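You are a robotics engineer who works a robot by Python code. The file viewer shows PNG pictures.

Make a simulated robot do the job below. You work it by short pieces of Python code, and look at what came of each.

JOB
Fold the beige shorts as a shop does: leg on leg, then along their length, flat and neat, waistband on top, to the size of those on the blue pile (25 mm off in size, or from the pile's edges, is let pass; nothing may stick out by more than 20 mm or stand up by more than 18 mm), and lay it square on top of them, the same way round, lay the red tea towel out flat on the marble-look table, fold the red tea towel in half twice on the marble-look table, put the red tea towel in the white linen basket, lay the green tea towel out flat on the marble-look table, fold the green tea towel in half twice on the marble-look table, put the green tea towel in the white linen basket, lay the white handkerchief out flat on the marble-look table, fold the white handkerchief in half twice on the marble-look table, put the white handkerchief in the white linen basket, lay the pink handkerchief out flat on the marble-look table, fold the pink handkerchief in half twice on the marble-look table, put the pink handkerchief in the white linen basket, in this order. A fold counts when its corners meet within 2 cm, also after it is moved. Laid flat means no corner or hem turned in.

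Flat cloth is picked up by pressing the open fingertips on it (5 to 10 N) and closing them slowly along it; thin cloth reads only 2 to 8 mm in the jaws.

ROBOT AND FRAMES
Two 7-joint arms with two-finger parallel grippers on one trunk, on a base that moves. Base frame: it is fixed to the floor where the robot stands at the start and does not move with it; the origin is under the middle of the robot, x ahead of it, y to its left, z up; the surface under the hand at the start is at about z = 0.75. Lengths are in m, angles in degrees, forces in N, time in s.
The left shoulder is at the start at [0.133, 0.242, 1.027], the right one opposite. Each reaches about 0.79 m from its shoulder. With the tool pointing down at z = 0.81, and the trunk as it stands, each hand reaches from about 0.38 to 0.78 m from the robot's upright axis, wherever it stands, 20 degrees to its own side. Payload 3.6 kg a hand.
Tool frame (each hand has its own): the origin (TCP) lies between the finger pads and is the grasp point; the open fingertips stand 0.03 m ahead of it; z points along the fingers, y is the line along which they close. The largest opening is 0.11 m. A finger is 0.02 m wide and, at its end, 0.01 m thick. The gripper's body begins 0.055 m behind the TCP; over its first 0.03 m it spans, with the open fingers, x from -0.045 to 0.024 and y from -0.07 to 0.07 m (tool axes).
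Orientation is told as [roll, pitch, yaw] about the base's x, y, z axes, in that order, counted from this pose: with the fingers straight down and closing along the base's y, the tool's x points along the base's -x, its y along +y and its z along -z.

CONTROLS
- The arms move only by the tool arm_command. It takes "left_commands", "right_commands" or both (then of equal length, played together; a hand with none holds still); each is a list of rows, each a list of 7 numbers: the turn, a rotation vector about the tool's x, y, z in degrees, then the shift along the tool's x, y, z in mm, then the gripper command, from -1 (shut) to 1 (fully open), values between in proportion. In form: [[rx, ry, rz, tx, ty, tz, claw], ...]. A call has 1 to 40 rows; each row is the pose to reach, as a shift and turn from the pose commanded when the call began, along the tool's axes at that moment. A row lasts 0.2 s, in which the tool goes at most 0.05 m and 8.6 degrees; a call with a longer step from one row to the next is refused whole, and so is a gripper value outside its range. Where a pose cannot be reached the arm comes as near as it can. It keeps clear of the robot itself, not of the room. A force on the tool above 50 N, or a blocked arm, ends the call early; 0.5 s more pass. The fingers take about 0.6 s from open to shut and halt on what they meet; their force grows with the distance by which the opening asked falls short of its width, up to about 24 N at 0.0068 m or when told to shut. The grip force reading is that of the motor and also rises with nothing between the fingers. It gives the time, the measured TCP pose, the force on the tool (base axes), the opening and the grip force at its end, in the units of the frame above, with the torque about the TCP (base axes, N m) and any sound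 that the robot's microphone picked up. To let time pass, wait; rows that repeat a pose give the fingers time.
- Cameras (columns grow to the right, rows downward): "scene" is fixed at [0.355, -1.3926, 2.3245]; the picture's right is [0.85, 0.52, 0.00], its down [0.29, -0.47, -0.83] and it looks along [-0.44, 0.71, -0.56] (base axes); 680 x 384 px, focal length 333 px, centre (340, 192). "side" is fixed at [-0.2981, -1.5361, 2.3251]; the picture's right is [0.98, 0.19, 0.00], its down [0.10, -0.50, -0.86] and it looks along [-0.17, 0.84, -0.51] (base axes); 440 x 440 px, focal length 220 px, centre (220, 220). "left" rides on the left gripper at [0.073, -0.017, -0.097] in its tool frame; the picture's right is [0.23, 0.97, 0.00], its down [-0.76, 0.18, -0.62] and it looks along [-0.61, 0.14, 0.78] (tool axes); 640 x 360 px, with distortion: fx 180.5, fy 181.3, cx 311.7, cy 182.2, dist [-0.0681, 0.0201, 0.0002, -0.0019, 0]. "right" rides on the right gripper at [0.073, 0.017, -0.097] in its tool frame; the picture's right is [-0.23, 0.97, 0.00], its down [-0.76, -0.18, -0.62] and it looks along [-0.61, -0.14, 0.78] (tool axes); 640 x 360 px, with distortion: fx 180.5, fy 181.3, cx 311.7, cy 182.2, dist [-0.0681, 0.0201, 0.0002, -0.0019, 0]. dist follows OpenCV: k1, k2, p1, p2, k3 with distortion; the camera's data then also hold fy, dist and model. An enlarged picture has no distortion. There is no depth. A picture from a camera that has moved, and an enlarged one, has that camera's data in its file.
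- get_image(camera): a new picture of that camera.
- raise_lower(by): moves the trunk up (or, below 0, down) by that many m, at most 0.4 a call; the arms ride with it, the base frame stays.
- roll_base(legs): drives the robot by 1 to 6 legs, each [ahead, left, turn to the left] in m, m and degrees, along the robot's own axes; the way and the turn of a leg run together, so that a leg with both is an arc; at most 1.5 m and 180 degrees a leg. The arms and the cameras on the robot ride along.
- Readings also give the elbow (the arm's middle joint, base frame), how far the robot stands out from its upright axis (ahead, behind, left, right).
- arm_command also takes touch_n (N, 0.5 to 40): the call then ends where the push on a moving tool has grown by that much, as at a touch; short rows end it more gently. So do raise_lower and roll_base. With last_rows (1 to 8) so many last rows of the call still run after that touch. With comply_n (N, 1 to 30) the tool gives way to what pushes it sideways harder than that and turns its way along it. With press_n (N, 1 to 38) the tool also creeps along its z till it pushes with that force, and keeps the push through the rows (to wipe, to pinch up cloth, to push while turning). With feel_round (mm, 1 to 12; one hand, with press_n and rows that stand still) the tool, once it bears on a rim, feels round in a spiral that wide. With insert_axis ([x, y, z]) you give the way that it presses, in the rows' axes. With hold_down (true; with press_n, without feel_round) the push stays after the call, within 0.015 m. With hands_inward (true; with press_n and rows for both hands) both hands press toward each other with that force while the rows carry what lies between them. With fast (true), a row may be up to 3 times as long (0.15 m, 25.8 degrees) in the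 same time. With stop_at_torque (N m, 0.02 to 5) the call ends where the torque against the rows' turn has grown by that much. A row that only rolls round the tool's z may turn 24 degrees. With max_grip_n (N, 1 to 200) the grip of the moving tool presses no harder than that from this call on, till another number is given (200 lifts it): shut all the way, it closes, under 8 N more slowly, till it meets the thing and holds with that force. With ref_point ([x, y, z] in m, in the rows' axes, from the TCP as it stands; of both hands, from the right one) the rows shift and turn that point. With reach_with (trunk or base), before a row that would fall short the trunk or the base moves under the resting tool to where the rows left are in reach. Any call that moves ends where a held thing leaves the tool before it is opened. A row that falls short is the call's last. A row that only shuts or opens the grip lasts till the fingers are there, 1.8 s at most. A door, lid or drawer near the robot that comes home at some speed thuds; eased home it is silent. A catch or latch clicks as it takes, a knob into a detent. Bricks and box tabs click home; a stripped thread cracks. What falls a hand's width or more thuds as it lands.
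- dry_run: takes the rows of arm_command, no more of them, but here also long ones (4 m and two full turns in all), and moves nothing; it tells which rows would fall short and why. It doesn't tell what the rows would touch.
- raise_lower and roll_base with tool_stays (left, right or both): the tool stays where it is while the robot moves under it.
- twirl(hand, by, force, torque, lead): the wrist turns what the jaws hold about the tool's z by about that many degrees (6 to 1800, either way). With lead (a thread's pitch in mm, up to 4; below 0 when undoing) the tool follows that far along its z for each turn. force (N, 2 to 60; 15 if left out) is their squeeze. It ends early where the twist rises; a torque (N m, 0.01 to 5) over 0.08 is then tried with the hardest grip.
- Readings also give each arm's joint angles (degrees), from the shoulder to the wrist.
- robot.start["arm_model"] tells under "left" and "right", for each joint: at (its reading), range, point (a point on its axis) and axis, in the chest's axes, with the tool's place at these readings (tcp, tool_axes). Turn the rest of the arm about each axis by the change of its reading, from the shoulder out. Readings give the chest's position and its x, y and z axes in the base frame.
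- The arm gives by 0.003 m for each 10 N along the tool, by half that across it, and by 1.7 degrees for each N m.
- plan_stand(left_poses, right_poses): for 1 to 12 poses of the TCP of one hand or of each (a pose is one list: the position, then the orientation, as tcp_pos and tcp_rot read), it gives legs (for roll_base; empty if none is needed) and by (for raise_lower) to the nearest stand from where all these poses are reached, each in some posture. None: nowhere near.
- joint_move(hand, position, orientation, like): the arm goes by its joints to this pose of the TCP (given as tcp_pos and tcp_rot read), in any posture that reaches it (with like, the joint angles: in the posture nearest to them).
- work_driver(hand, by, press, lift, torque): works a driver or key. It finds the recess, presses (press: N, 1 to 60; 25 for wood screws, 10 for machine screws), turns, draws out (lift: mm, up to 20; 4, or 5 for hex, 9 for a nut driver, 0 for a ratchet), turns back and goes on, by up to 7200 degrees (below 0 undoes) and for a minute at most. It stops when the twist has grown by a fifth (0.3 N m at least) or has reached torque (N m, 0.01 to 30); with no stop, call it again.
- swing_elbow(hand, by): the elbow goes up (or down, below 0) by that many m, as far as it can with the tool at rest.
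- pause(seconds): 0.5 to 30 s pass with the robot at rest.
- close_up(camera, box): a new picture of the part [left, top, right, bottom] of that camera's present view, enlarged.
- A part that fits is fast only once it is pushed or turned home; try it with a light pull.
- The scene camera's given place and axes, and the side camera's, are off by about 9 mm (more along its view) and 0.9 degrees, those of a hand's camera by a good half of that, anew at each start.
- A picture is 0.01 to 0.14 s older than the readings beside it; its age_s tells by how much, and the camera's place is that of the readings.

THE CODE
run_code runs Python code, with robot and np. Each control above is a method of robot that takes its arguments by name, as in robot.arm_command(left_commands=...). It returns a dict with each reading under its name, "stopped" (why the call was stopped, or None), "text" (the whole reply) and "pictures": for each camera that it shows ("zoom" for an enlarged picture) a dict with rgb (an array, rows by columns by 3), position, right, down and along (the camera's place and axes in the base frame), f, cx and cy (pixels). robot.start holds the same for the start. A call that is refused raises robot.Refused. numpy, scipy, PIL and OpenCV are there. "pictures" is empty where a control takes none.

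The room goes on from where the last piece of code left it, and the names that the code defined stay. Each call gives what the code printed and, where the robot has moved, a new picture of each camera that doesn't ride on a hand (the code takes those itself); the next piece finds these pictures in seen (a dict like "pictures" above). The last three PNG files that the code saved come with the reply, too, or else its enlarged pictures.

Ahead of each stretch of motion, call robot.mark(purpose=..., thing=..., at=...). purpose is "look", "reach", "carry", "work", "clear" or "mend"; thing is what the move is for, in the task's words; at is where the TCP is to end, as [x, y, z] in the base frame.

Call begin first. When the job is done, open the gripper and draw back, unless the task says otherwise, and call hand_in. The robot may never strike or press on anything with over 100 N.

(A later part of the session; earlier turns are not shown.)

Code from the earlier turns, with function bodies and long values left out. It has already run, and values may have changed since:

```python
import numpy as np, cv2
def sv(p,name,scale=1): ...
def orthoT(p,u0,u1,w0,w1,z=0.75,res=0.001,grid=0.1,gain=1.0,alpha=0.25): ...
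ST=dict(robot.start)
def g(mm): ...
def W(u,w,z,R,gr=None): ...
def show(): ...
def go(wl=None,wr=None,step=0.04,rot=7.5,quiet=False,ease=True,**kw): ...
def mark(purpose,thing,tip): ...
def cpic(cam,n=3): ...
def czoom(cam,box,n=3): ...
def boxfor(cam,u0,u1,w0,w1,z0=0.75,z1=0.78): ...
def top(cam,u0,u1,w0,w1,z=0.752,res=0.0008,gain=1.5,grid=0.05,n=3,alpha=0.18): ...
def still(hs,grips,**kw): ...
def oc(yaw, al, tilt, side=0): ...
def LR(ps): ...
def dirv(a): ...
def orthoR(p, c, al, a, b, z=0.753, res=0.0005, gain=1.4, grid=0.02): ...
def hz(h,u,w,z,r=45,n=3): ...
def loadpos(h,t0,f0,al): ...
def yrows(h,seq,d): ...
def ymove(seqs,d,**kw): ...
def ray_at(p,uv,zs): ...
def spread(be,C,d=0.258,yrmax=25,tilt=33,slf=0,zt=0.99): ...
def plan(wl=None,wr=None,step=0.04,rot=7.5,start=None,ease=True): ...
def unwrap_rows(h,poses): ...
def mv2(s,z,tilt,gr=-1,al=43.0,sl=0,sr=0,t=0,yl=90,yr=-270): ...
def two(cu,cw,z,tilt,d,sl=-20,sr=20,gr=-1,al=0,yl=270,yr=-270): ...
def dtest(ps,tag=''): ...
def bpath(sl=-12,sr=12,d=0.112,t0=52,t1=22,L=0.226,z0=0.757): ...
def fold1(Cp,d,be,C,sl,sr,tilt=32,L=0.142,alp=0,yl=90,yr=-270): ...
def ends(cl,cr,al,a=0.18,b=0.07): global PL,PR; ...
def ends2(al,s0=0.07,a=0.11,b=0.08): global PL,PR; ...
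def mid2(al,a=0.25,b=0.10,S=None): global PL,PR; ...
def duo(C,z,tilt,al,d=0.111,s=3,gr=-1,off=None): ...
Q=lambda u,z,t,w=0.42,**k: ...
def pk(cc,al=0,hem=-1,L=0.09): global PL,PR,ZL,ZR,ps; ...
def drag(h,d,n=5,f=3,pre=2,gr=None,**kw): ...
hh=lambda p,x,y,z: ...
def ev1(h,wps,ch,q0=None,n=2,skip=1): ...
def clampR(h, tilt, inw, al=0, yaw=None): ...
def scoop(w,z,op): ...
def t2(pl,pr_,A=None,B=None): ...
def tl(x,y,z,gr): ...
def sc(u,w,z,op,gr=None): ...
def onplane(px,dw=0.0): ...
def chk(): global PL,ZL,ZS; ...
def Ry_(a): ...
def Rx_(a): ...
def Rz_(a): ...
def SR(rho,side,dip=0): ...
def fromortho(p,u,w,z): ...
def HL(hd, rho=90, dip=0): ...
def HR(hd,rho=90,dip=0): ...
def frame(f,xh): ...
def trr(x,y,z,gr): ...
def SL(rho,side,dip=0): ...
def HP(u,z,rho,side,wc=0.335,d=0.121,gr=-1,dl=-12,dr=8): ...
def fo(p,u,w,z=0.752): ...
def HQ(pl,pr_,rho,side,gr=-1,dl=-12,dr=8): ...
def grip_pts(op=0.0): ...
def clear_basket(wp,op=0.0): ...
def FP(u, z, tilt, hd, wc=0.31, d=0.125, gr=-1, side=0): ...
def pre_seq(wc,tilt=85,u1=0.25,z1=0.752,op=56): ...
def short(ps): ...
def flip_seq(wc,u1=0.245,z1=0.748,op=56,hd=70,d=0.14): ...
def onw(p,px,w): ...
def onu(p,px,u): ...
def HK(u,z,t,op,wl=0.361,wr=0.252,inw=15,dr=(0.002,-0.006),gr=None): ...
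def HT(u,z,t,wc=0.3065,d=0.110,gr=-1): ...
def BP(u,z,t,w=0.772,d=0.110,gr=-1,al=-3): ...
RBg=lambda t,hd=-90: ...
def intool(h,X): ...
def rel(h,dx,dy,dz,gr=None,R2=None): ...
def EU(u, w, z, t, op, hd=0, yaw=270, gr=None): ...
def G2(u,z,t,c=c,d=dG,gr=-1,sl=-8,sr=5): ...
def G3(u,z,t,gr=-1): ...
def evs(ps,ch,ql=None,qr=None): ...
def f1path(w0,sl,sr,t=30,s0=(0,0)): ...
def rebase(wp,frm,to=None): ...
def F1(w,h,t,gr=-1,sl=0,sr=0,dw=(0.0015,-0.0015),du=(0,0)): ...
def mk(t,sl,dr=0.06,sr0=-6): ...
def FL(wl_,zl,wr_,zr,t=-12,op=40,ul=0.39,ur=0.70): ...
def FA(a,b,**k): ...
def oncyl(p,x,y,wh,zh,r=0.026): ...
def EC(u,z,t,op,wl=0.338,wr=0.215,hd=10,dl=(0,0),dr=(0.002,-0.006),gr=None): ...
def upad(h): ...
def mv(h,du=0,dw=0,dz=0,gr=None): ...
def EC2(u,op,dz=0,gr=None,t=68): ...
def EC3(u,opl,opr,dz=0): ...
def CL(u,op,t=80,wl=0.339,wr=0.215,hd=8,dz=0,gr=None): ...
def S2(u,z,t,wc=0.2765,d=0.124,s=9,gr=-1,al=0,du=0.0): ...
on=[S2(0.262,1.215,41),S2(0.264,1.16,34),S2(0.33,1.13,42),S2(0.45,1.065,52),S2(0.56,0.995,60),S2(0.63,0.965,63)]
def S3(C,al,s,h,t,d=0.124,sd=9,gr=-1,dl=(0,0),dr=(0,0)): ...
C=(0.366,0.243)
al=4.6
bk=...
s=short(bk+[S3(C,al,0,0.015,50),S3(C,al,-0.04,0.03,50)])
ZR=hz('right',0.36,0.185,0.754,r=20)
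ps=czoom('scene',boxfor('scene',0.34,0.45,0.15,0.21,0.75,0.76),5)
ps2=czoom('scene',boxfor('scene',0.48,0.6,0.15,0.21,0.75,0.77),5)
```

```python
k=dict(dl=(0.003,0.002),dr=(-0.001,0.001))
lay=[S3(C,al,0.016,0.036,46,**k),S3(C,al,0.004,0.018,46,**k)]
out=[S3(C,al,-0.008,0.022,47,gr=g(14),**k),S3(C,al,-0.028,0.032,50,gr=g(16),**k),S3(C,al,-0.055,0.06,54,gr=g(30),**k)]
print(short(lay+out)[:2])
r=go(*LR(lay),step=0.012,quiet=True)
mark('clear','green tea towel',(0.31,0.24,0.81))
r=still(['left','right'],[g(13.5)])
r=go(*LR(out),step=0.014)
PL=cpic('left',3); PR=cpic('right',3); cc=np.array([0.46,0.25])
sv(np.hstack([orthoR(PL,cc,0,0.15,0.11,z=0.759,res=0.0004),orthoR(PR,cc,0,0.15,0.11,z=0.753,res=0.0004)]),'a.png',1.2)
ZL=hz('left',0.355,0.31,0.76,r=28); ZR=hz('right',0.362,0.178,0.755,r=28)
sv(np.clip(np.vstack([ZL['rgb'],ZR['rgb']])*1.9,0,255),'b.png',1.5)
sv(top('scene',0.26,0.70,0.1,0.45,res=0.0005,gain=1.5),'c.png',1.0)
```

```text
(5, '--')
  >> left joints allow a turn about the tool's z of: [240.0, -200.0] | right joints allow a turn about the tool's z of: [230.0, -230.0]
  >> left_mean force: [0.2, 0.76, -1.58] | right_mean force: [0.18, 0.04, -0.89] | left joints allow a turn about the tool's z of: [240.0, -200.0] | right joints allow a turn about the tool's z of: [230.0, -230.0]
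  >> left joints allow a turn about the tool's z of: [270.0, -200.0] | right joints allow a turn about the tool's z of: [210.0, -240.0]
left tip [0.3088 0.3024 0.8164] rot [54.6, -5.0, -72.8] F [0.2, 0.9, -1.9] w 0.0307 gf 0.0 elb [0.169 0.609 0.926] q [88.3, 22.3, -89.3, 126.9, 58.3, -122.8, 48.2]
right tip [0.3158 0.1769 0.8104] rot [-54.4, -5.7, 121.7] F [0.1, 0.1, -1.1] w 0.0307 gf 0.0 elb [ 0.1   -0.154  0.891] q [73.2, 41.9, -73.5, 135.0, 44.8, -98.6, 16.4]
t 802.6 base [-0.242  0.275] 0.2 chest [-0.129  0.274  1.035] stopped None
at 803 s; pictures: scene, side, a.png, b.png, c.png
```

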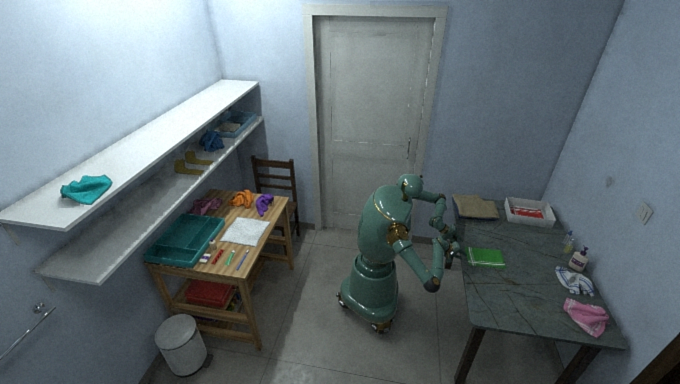

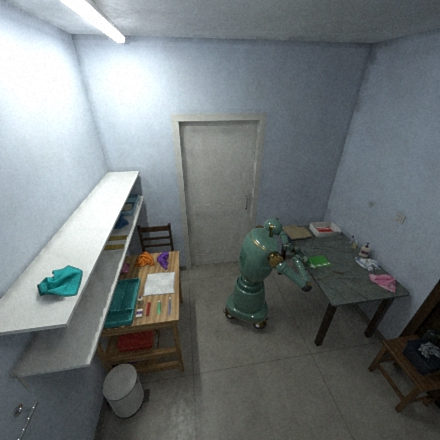

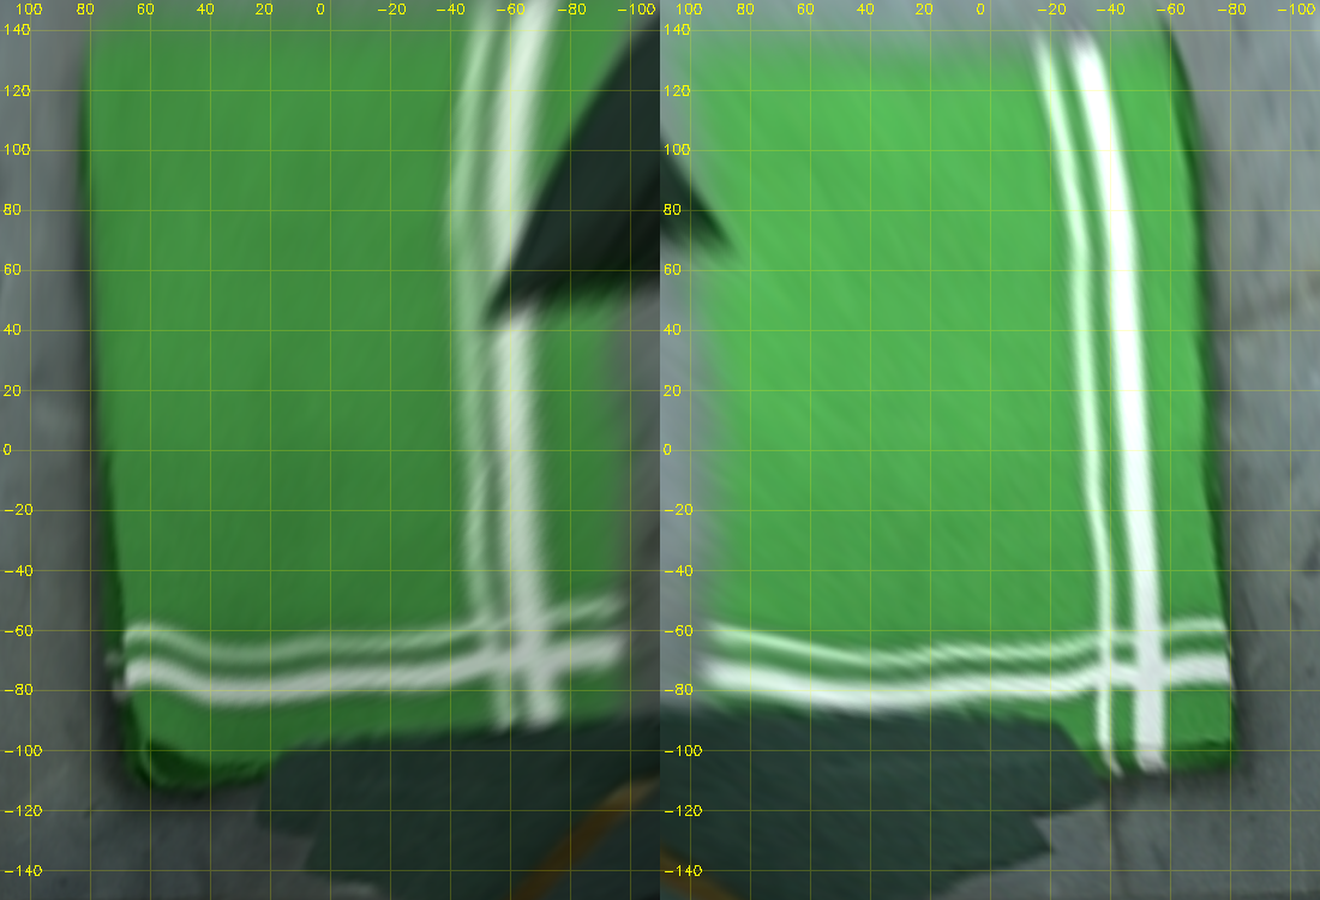

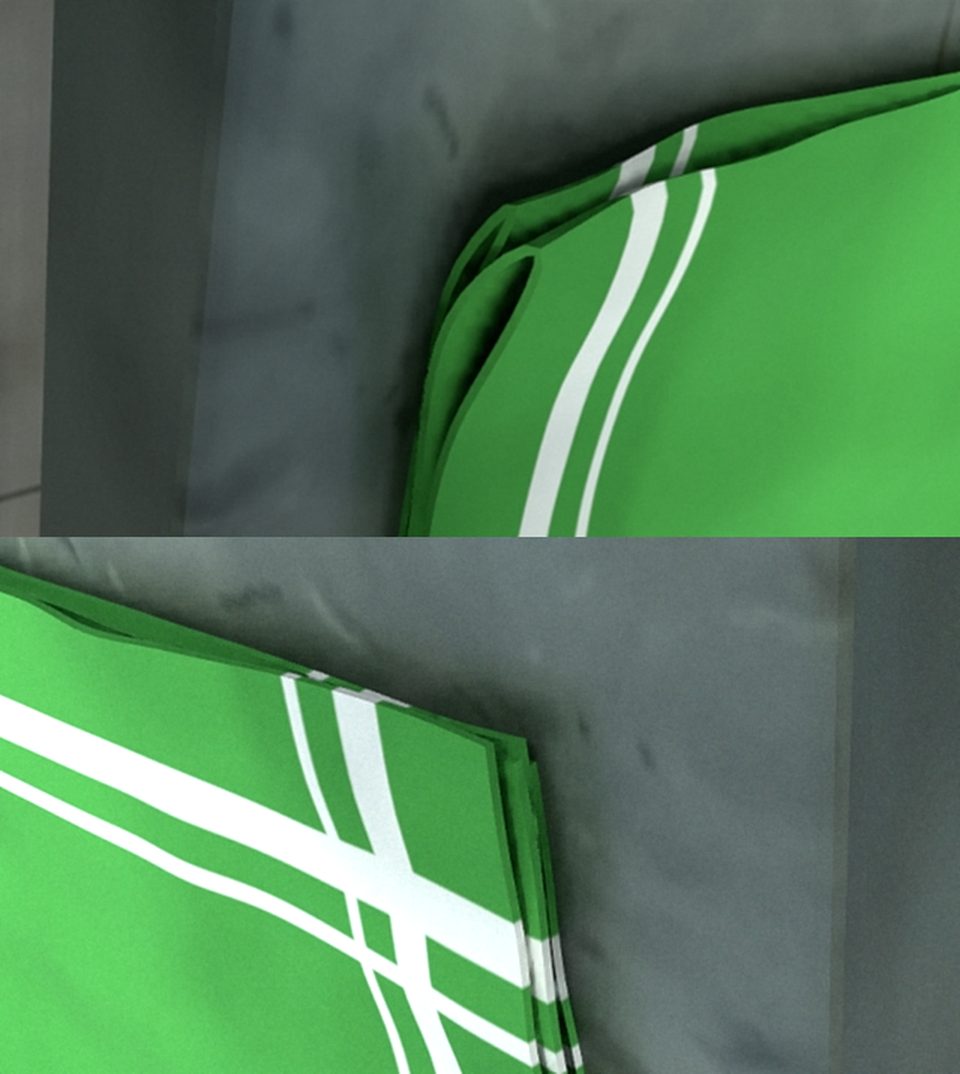

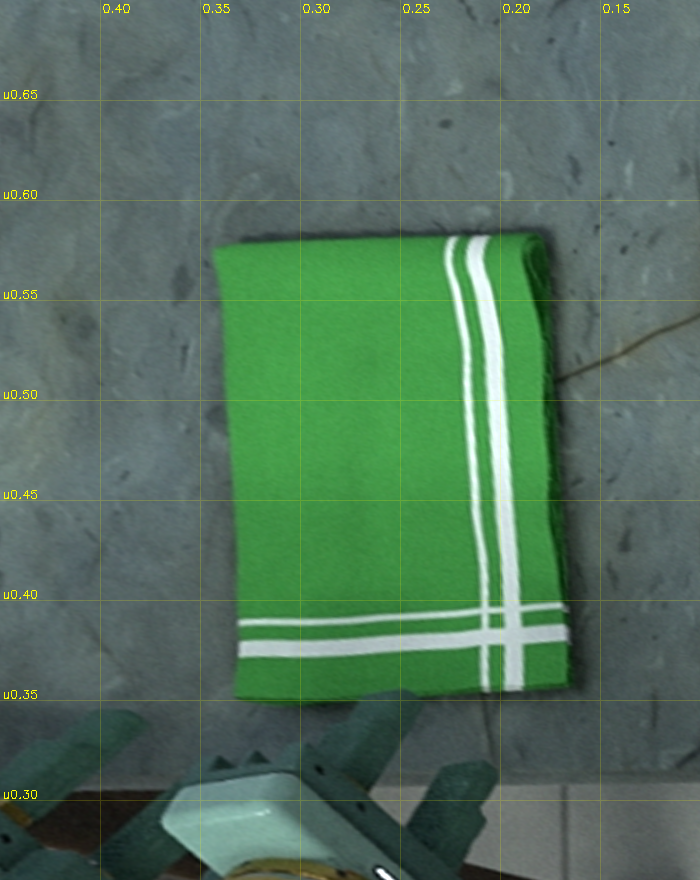

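```python
def EC4(ul,ur,zl,zr,op=58,t=68,wl=0.306,wr=0.184,hd=8): return (EU(ul,wl,zl,t,op,-hd,270),EU(ur,wr,zr,t,op,hd,-270))
ap=[EC4(0.308,0.31,0.80,0.794,50,63),EC4(0.322,0.325,0.778,0.772),EC4(0.35,0.356,0.7725,0.7655),EC4(0.366,0.3755,0.7655,0.7585)]
print(short(ap+[EC4(0.318,0.3195,0.76,0.753),CL(0.3105,44,wl=0.306,wr=0.184)]))
mark('reach','green tea towel',(0.37,0.245,0.76))
r=go(*LR(ap),step=0.022,quiet=True)
F0={h:ST[h+'_force'] for h in('left','right')}; print(upad('left'),upad('right'),F0)
r=go([mv('left',dz=-7)],[mv('right',dz=-7)],step=0.0014,ease=False,touch_n=2.0,quiet=True)
print(upad('left'),upad('right'),ST['left_force'],ST['right_force'],ST['stopped'],ST['left_grip_width'],ST['right_grip_width'])
ZL=hz('left',0.345,0.306,0.755,r=70); ZR=hz('right',0.35,0.184,0.75,r=70)
sv(np.clip(np.vstack([ZL['rgb'],ZR['rgb']])*1.8,0,255),'a.png',1.5)
```

```text
(8, '--', 'every row is in reach')
  >> left joints allow a turn about the tool's z of: [260.0, -220.0] | right joints allow a turn about the tool's z of: [220.0, -250.0]
[0.3652 0.3064 0.7638] [0.3751 0.1841 0.758 ] {'left': [0.4, 0.7, -2.2], 'right': [-0.3, -0.1, -0.9]}
  >> left joints allow a turn about the tool's z of: [260.0, -220.0] | right joints allow a turn about the tool's z of: [220.0, -250.0] | stopped in row 6 (left hand): the force on the tool changed by as much as was asked; the commanded pose now lies on the row's line, as far along as the tool got
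[0.3659 0.3059 0.7606] [0.3752 0.1844 0.7544] [0.9, 1.1, -0.3] [0.0, 0.0, -0.8] stopped in row 6 (left hand): the force on the tool changed by as much as was asked; the commanded pose now lies on the row's line, as far along as the tool got 0.058 0.0575
at 806 s; pictures: scene, side, a.png
```

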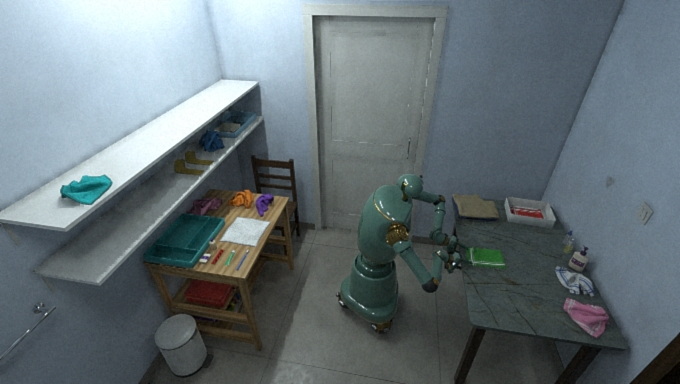

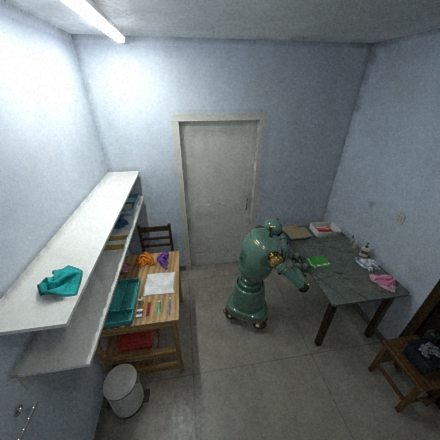

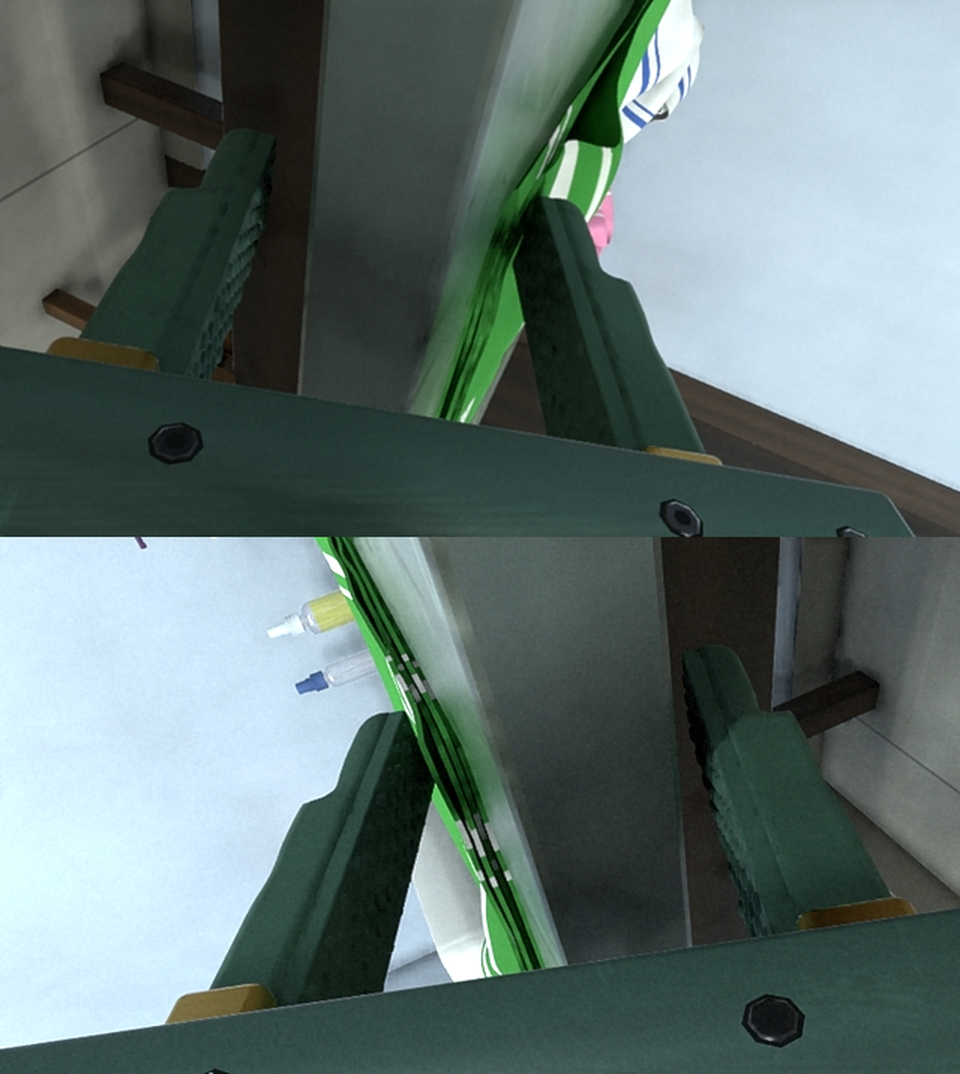

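```python
r=go(*LR([EC4(0.3655,0.3745,0.7603,0.7527)]),step=0.002,quiet=True); print(upad('left'),upad('right'),ST['left_force'],ST['right_force'])
if ST['right_force'][2]-F0['right'][2]>0.8:
    mark('work','green tea towel',(0.318,0.245,0.76))
    r=go(*LR([EC4(0.3185,0.320,0.7602,0.7527)]),step=0.008); print(upad('left'),upad('right'))
    ZL=hz('left',0.31,0.306,0.755,r=60); ZR=hz('right',0.31,0.184,0.75,r=60)
    sv(np.clip(np.vstack([ZL['rgb'],ZR['rgb']])*1.8,0,255),'a.png',1.5)
    sv(top('scene',0.26,0.60,0.1,0.40,res=0.0005,gain=1.5),'c.png',1.0)
```

```text
>> left joints allow a turn about the tool's z of: [260.0, -220.0] | right joints allow a turn about the tool's z of: [220.0, -250.0]
[0.3652 0.307  0.7604] [0.3747 0.1843 0.7531] [1.1, 0.6, -0.4] [0.2, 0.2, 0.2]
  >> left joints allow a turn about the tool's z of: [270.0, -220.0] | right joints allow a turn about the tool's z of: [230.0, -260.0]
left tip [0.3082 0.3071 0.7334] rot [68.0, 0.1, -78.2] F [1.0, 1.2, -0.3] w 0.058 gf 1.1 elb [0.153 0.611 0.892] q [83.0, 22.6, -109.7, 119.5, 23.6, -111.6, 49.6]
right tip [0.3093 0.1823 0.7258] rot [-67.9, 0.0, 118.1] F [0.8, -0.1, 1.1] w 0.058 gf 1.3 elb [ 0.072 -0.133  0.834] q [60.9, 37.4, -87.6, 124.6, 5.0, -95.0, 25.0]
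t 808.9 base [-0.242  0.275] 0.2 chest [-0.129  0.274  1.035] stopped None
[0.3189 0.3055 0.7603] [0.3201 0.1838 0.7527]
at 809 s; pictures: scene, side, a.png, c.png
```

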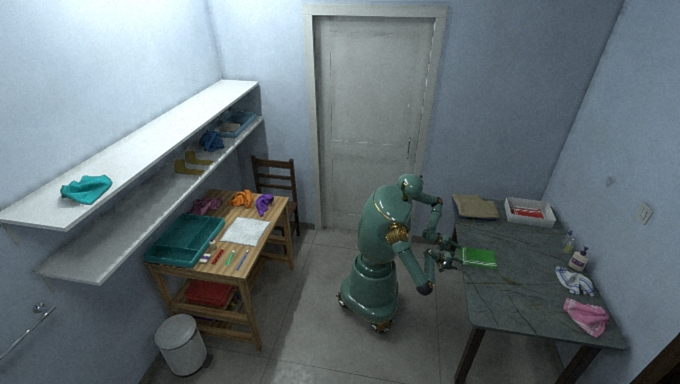

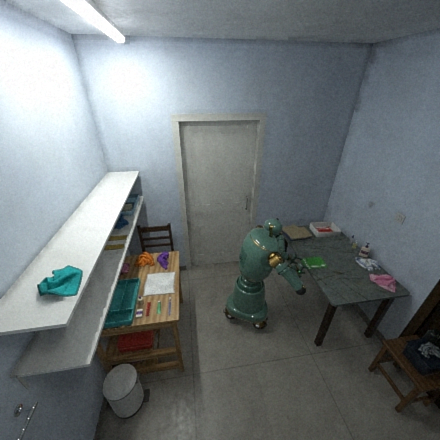

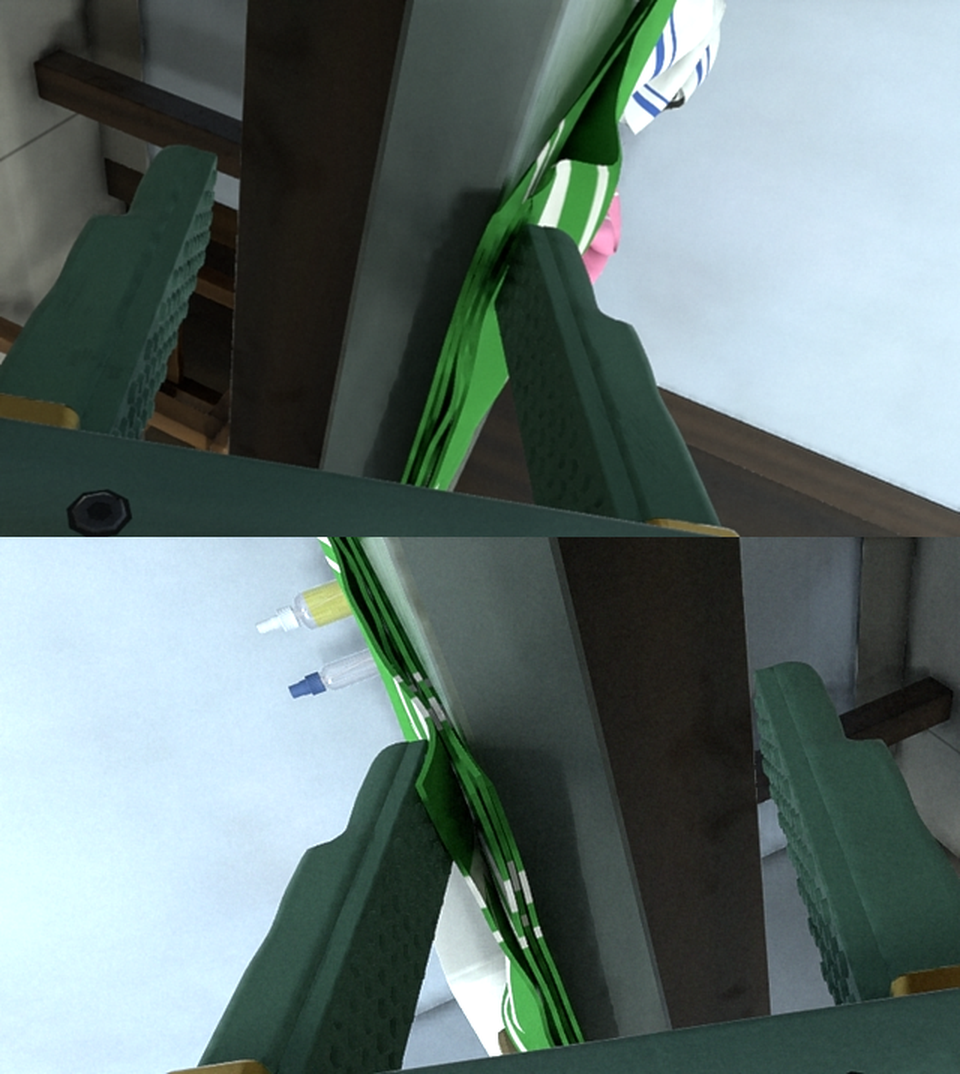

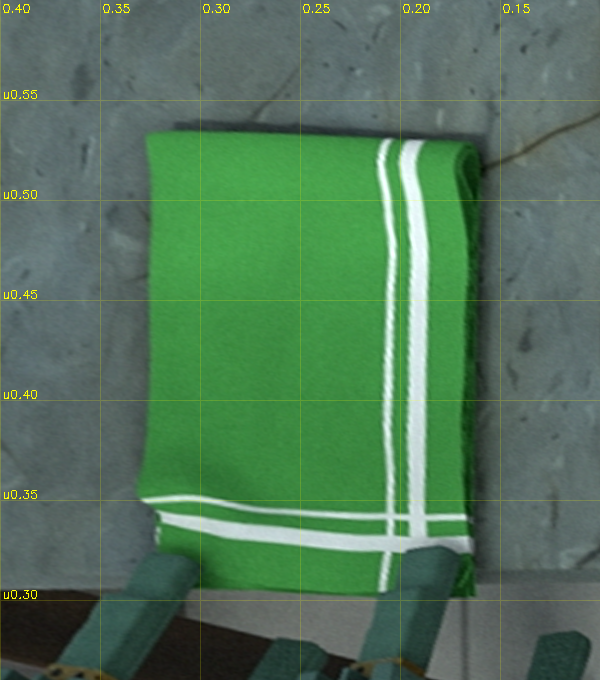

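```python
ZL=hz('left',0.305,0.312,0.757,r=22); ZR=hz('right',0.305,0.178,0.751,r=22)
sv(np.clip(np.vstack([ZL['rgb'],ZR['rgb']])*2.2,0,255),'a.png',1.5)
ps=czoom('scene',boxfor('scene',0.28,0.38,0.15,0.34),4); sv(orthoT(ps,0.27,0.38,0.15,0.35,z=0.755,res=0.0002,grid=0.01,gain=1.7,alpha=0.12),'b.png',1)
```

```text
at 809 s; pictures: a.png, b.png
```

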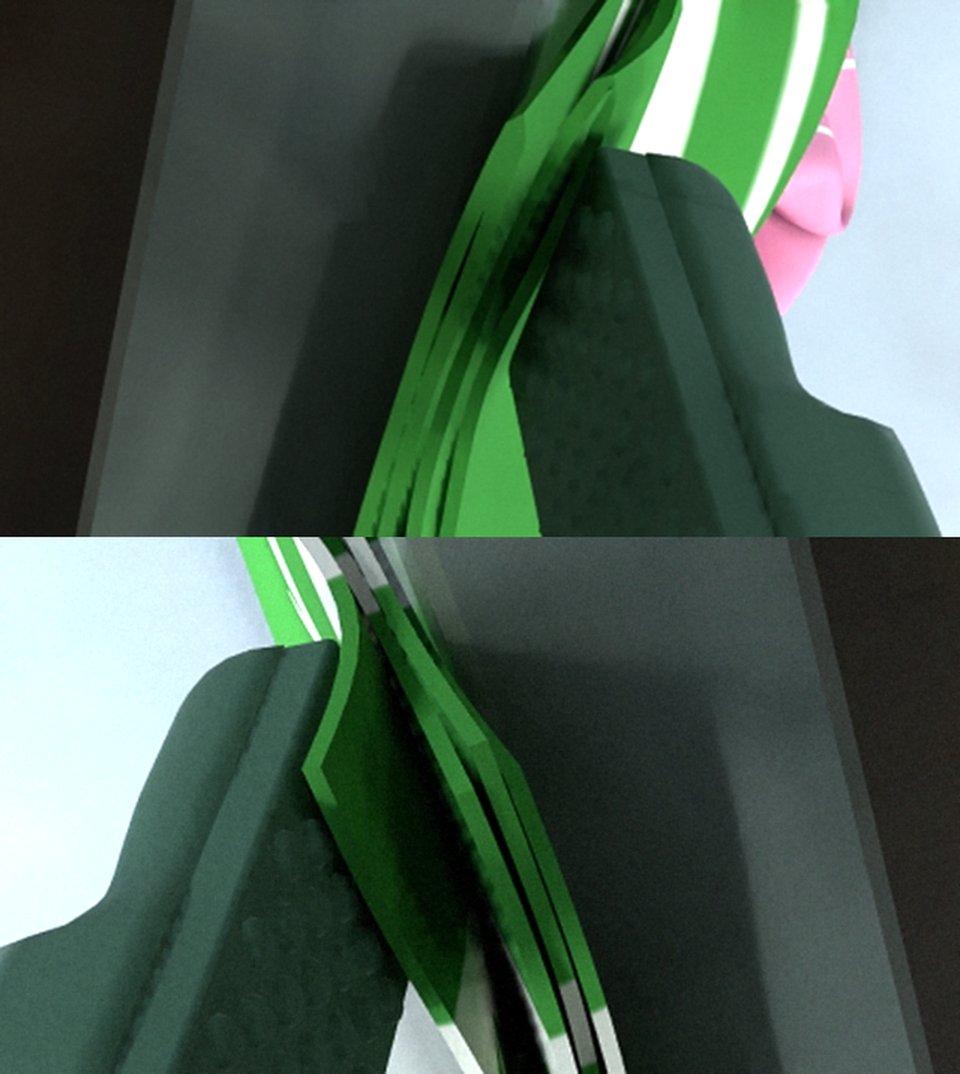

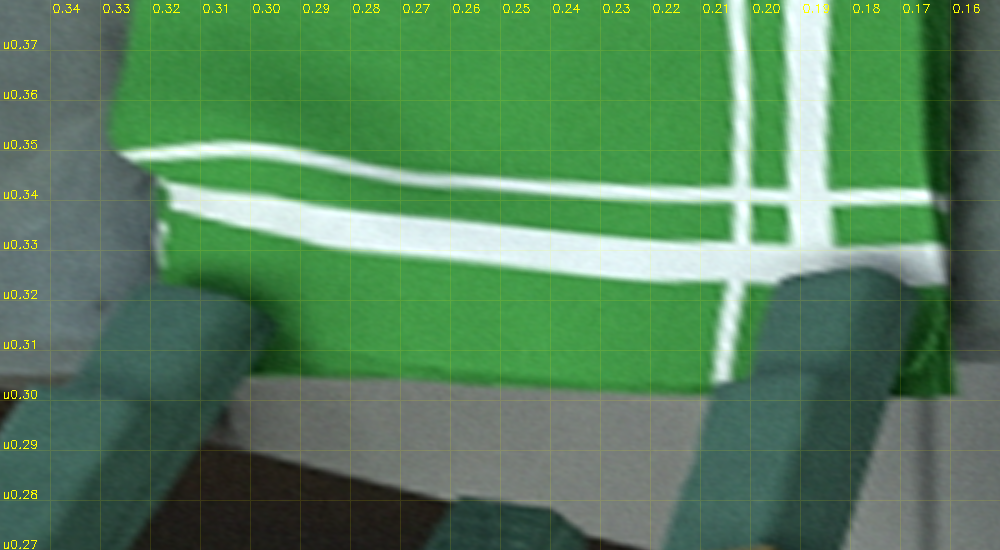

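```python
L_=[EC4(0.319,0,0.767,0)[0],EC4(0.327,0,0.768,0)[0],EC4(0.329,0,0.7603,0)[0]]
r=go(L_,None,step=0.006,quiet=True); print(upad('left'),ST['left_force'])
r=go(*LR([EC4(0.3205,0.318,0.7602,0.7527)]),step=0.004); print(upad('left'),upad('right'))
ZL=hz('left',0.31,0.306,0.755,r=45); ZR=hz('right',0.31,0.184,0.75,r=45)
sv(np.clip(np.vstack([ZL['rgb'],ZR['rgb']])*1.8,0,255),'a.png',1.5)
ps=czoom('scene',boxfor('scene',0.28,0.38,0.15,0.34),4); sv(orthoT(ps,0.27,0.38,0.15,0.35,z=0.755,res=0.0002,grid=0.01,gain=1.7,alpha=0.12),'b.png',1)
```

```text
>> left joints allow a turn about the tool's z of: [260.0, -220.0]
[0.329  0.306  0.7607] [0.2, 0.6, -1.4]
  >> left joints allow a turn about the tool's z of: [270.0, -220.0] | right joints allow a turn about the tool's z of: [230.0, -260.0]
left tip [0.31   0.3074 0.7333] rot [68.0, 0.1, -77.7] F [1.3, 1.0, -1.0] w 0.058 gf 0.2 elb [0.152 0.611 0.889] q [82.3, 22.5, -108.7, 119.0, 23.4, -111.7, 49.0]
right tip [0.3072 0.1827 0.7256] rot [-67.9, 0.0, 118.2] F [0.0, -0.3, 0.8] w 0.058 gf 0.6 elb [ 0.071 -0.133  0.832] q [60.6, 37.3, -87.6, 124.8, 4.8, -95.3, 25.0]
t 811.3 base [-0.242  0.275] 0.2 chest [-0.129  0.274  1.035] stopped None
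[0.3207 0.3059 0.7602] [0.318  0.1842 0.7525]
at 811 s; pictures: scene, side, a.png, b.png
```

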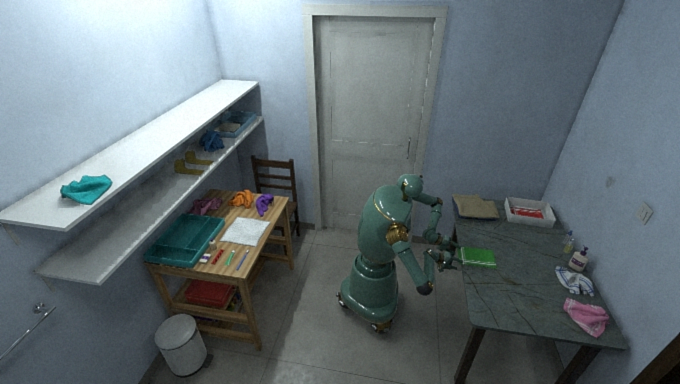

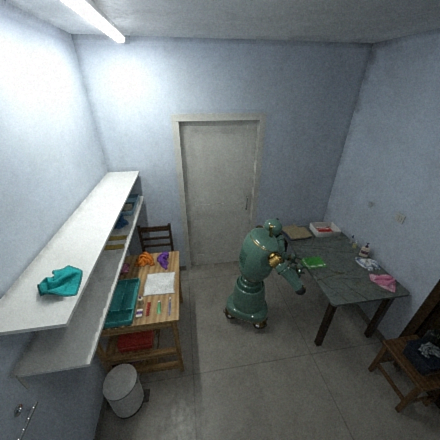

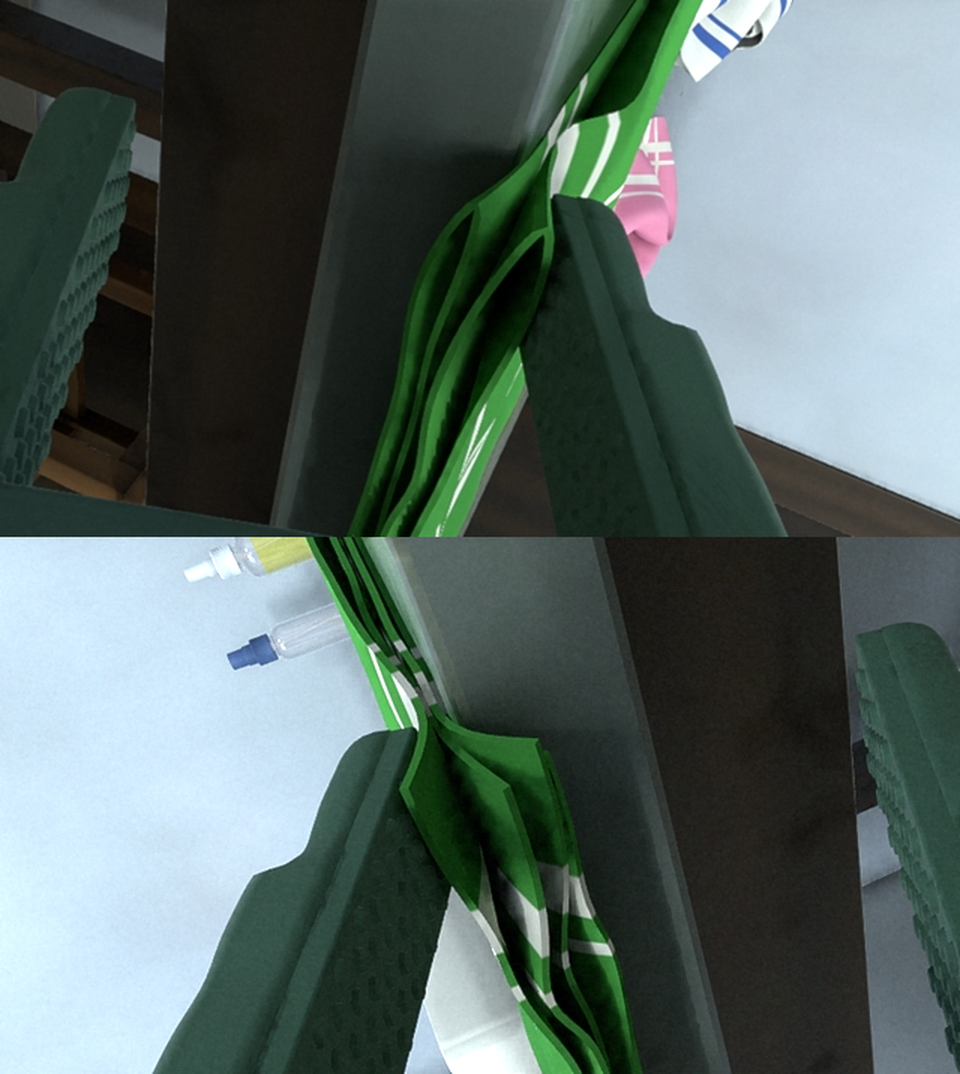

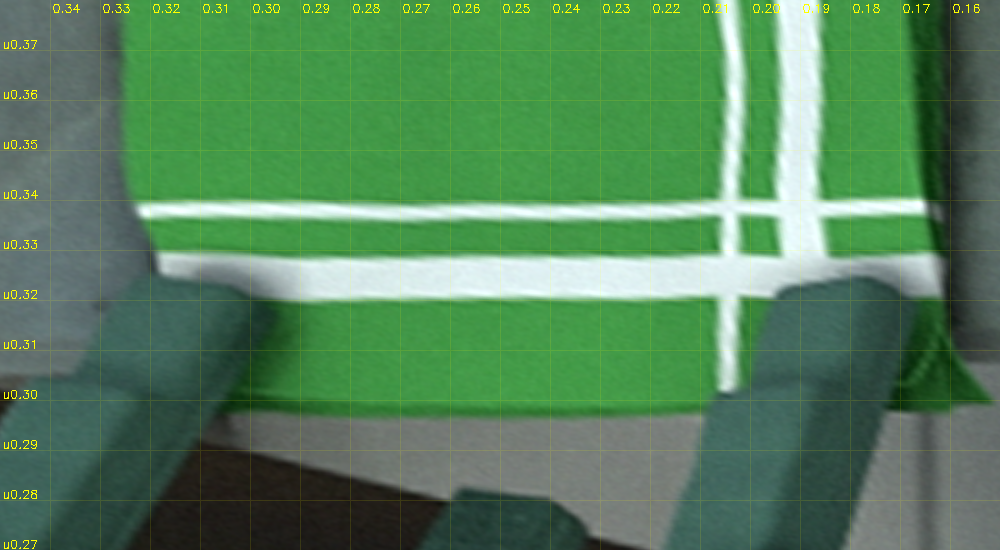

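```python
kk=dict(wl=0.306,wr=0.183,dz=0.0012)
mark('reach','green tea towel',(0.311,0.245,0.757))
r=go(*LR([CL(0.3085,58,74,wl=0.306,wr=0.183,dz=-0.012),CL(0.3105,58,**kk)]),step=0.012,quiet=True)
ZL=hz('left',0.305,0.306,0.755,r=50); ZR=hz('right',0.305,0.184,0.75,r=50)
sv(np.clip(np.vstack([ZL['rgb'],ZR['rgb']])*1.8,0,255),'a.png',1.5); show()
```

```text
>> left joints allow a turn about the tool's z of: [280.0, -210.0] | right joints allow a turn about the tool's z of: [230.0, -270.0]
left tip [0.31   0.306  0.7571] rot [79.9, -0.2, -78.1] F [1.2, 0.6, -3.1] w 0.0575 gf 0.1 elb [0.148 0.609 0.881] q [80.8, 21.9, -111.9, 118.1, 11.8, -116.7, 53.8]
right tip [0.3121 0.1832 0.7517] rot [-79.9, 0.1, 117.7] F [0.0, 0.0, -1.3] w 0.0575 gf 0.1 elb [ 0.068 -0.131  0.83 ] q [60.1, 37.0, -90.8, 123.1, -10.0, -95.7, 30.6]
t 812.5 base [-0.242  0.275] 0.2 chest [-0.129  0.274  1.035] stopped None
at 812 s; pictures: scene, side, a.png
```

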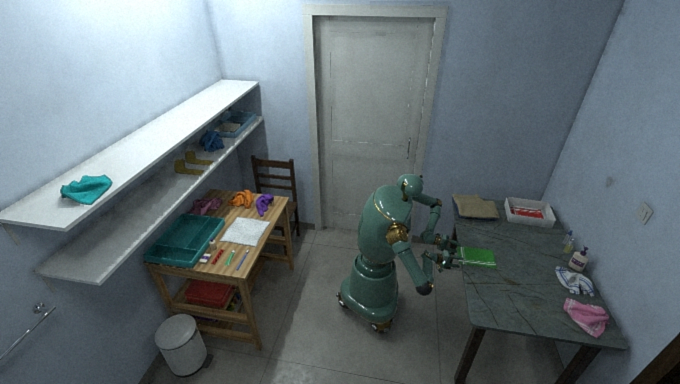

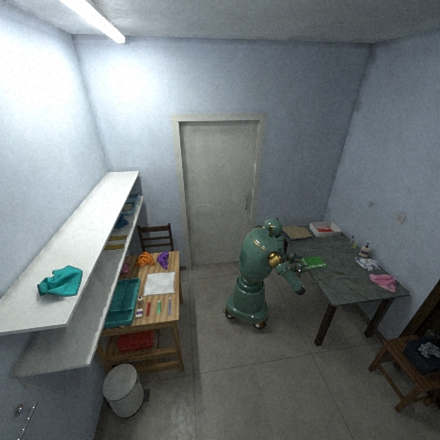

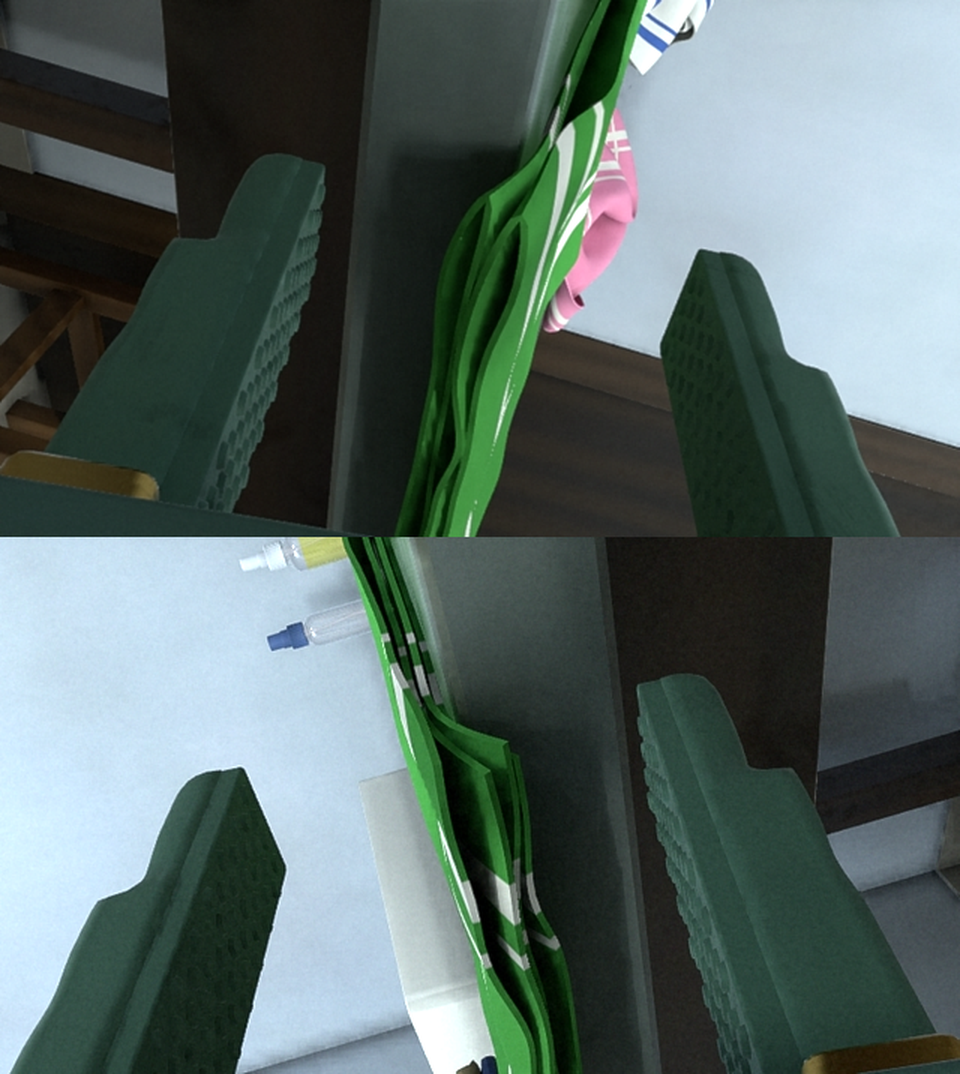

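```python
r=still(['left','right'],[g(42),g(30),g(21),g(14),-1]); show()
ZL=hz('left',0.305,0.306,0.757,r=35); ZR=hz('right',0.305,0.183,0.751,r=35)
sv(np.clip(np.vstack([ZL['rgb'],ZR['rgb']])*1.9,0,255),'a.png',1.5)
ps=czoom('scene',boxfor('scene',0.27,0.38,0.14,0.34),3); sv(np.clip(ps['rgb']*1.7,0,255),'b.png',2)
```

```text
>> left_mean force: [0.97, 0.53, -2.83] | right_mean force: [-0.04, -0.16, -1.14] | left joints allow a turn about the tool's z of: [280.0, -210.0] | right joints allow a turn about the tool's z of: [230.0, -270.0]
left tip [0.31   0.3064 0.7585] rot [79.9, -0.2, -78.1] F [0.6, 0.6, -1.0] w 0.0041 gf 23.9 elb [0.148 0.609 0.881] q [80.9, 22.1, -111.8, 118.3, 11.9, -116.6, 53.7]
right tip [0.3113 0.1834 0.7519] rot [-79.7, 0.0, 117.7] F [0.1, -0.2, -1.1] w 0.0041 gf 23.8 elb [ 0.068 -0.131  0.83 ] q [60.0, 37.0, -90.6, 123.2, -9.8, -95.8, 30.4]
t 814.1 base [-0.242  0.275] 0.2 chest [-0.13   0.274  1.035] stopped None
at 814 s; pictures: scene, side, a.png, b.png
```

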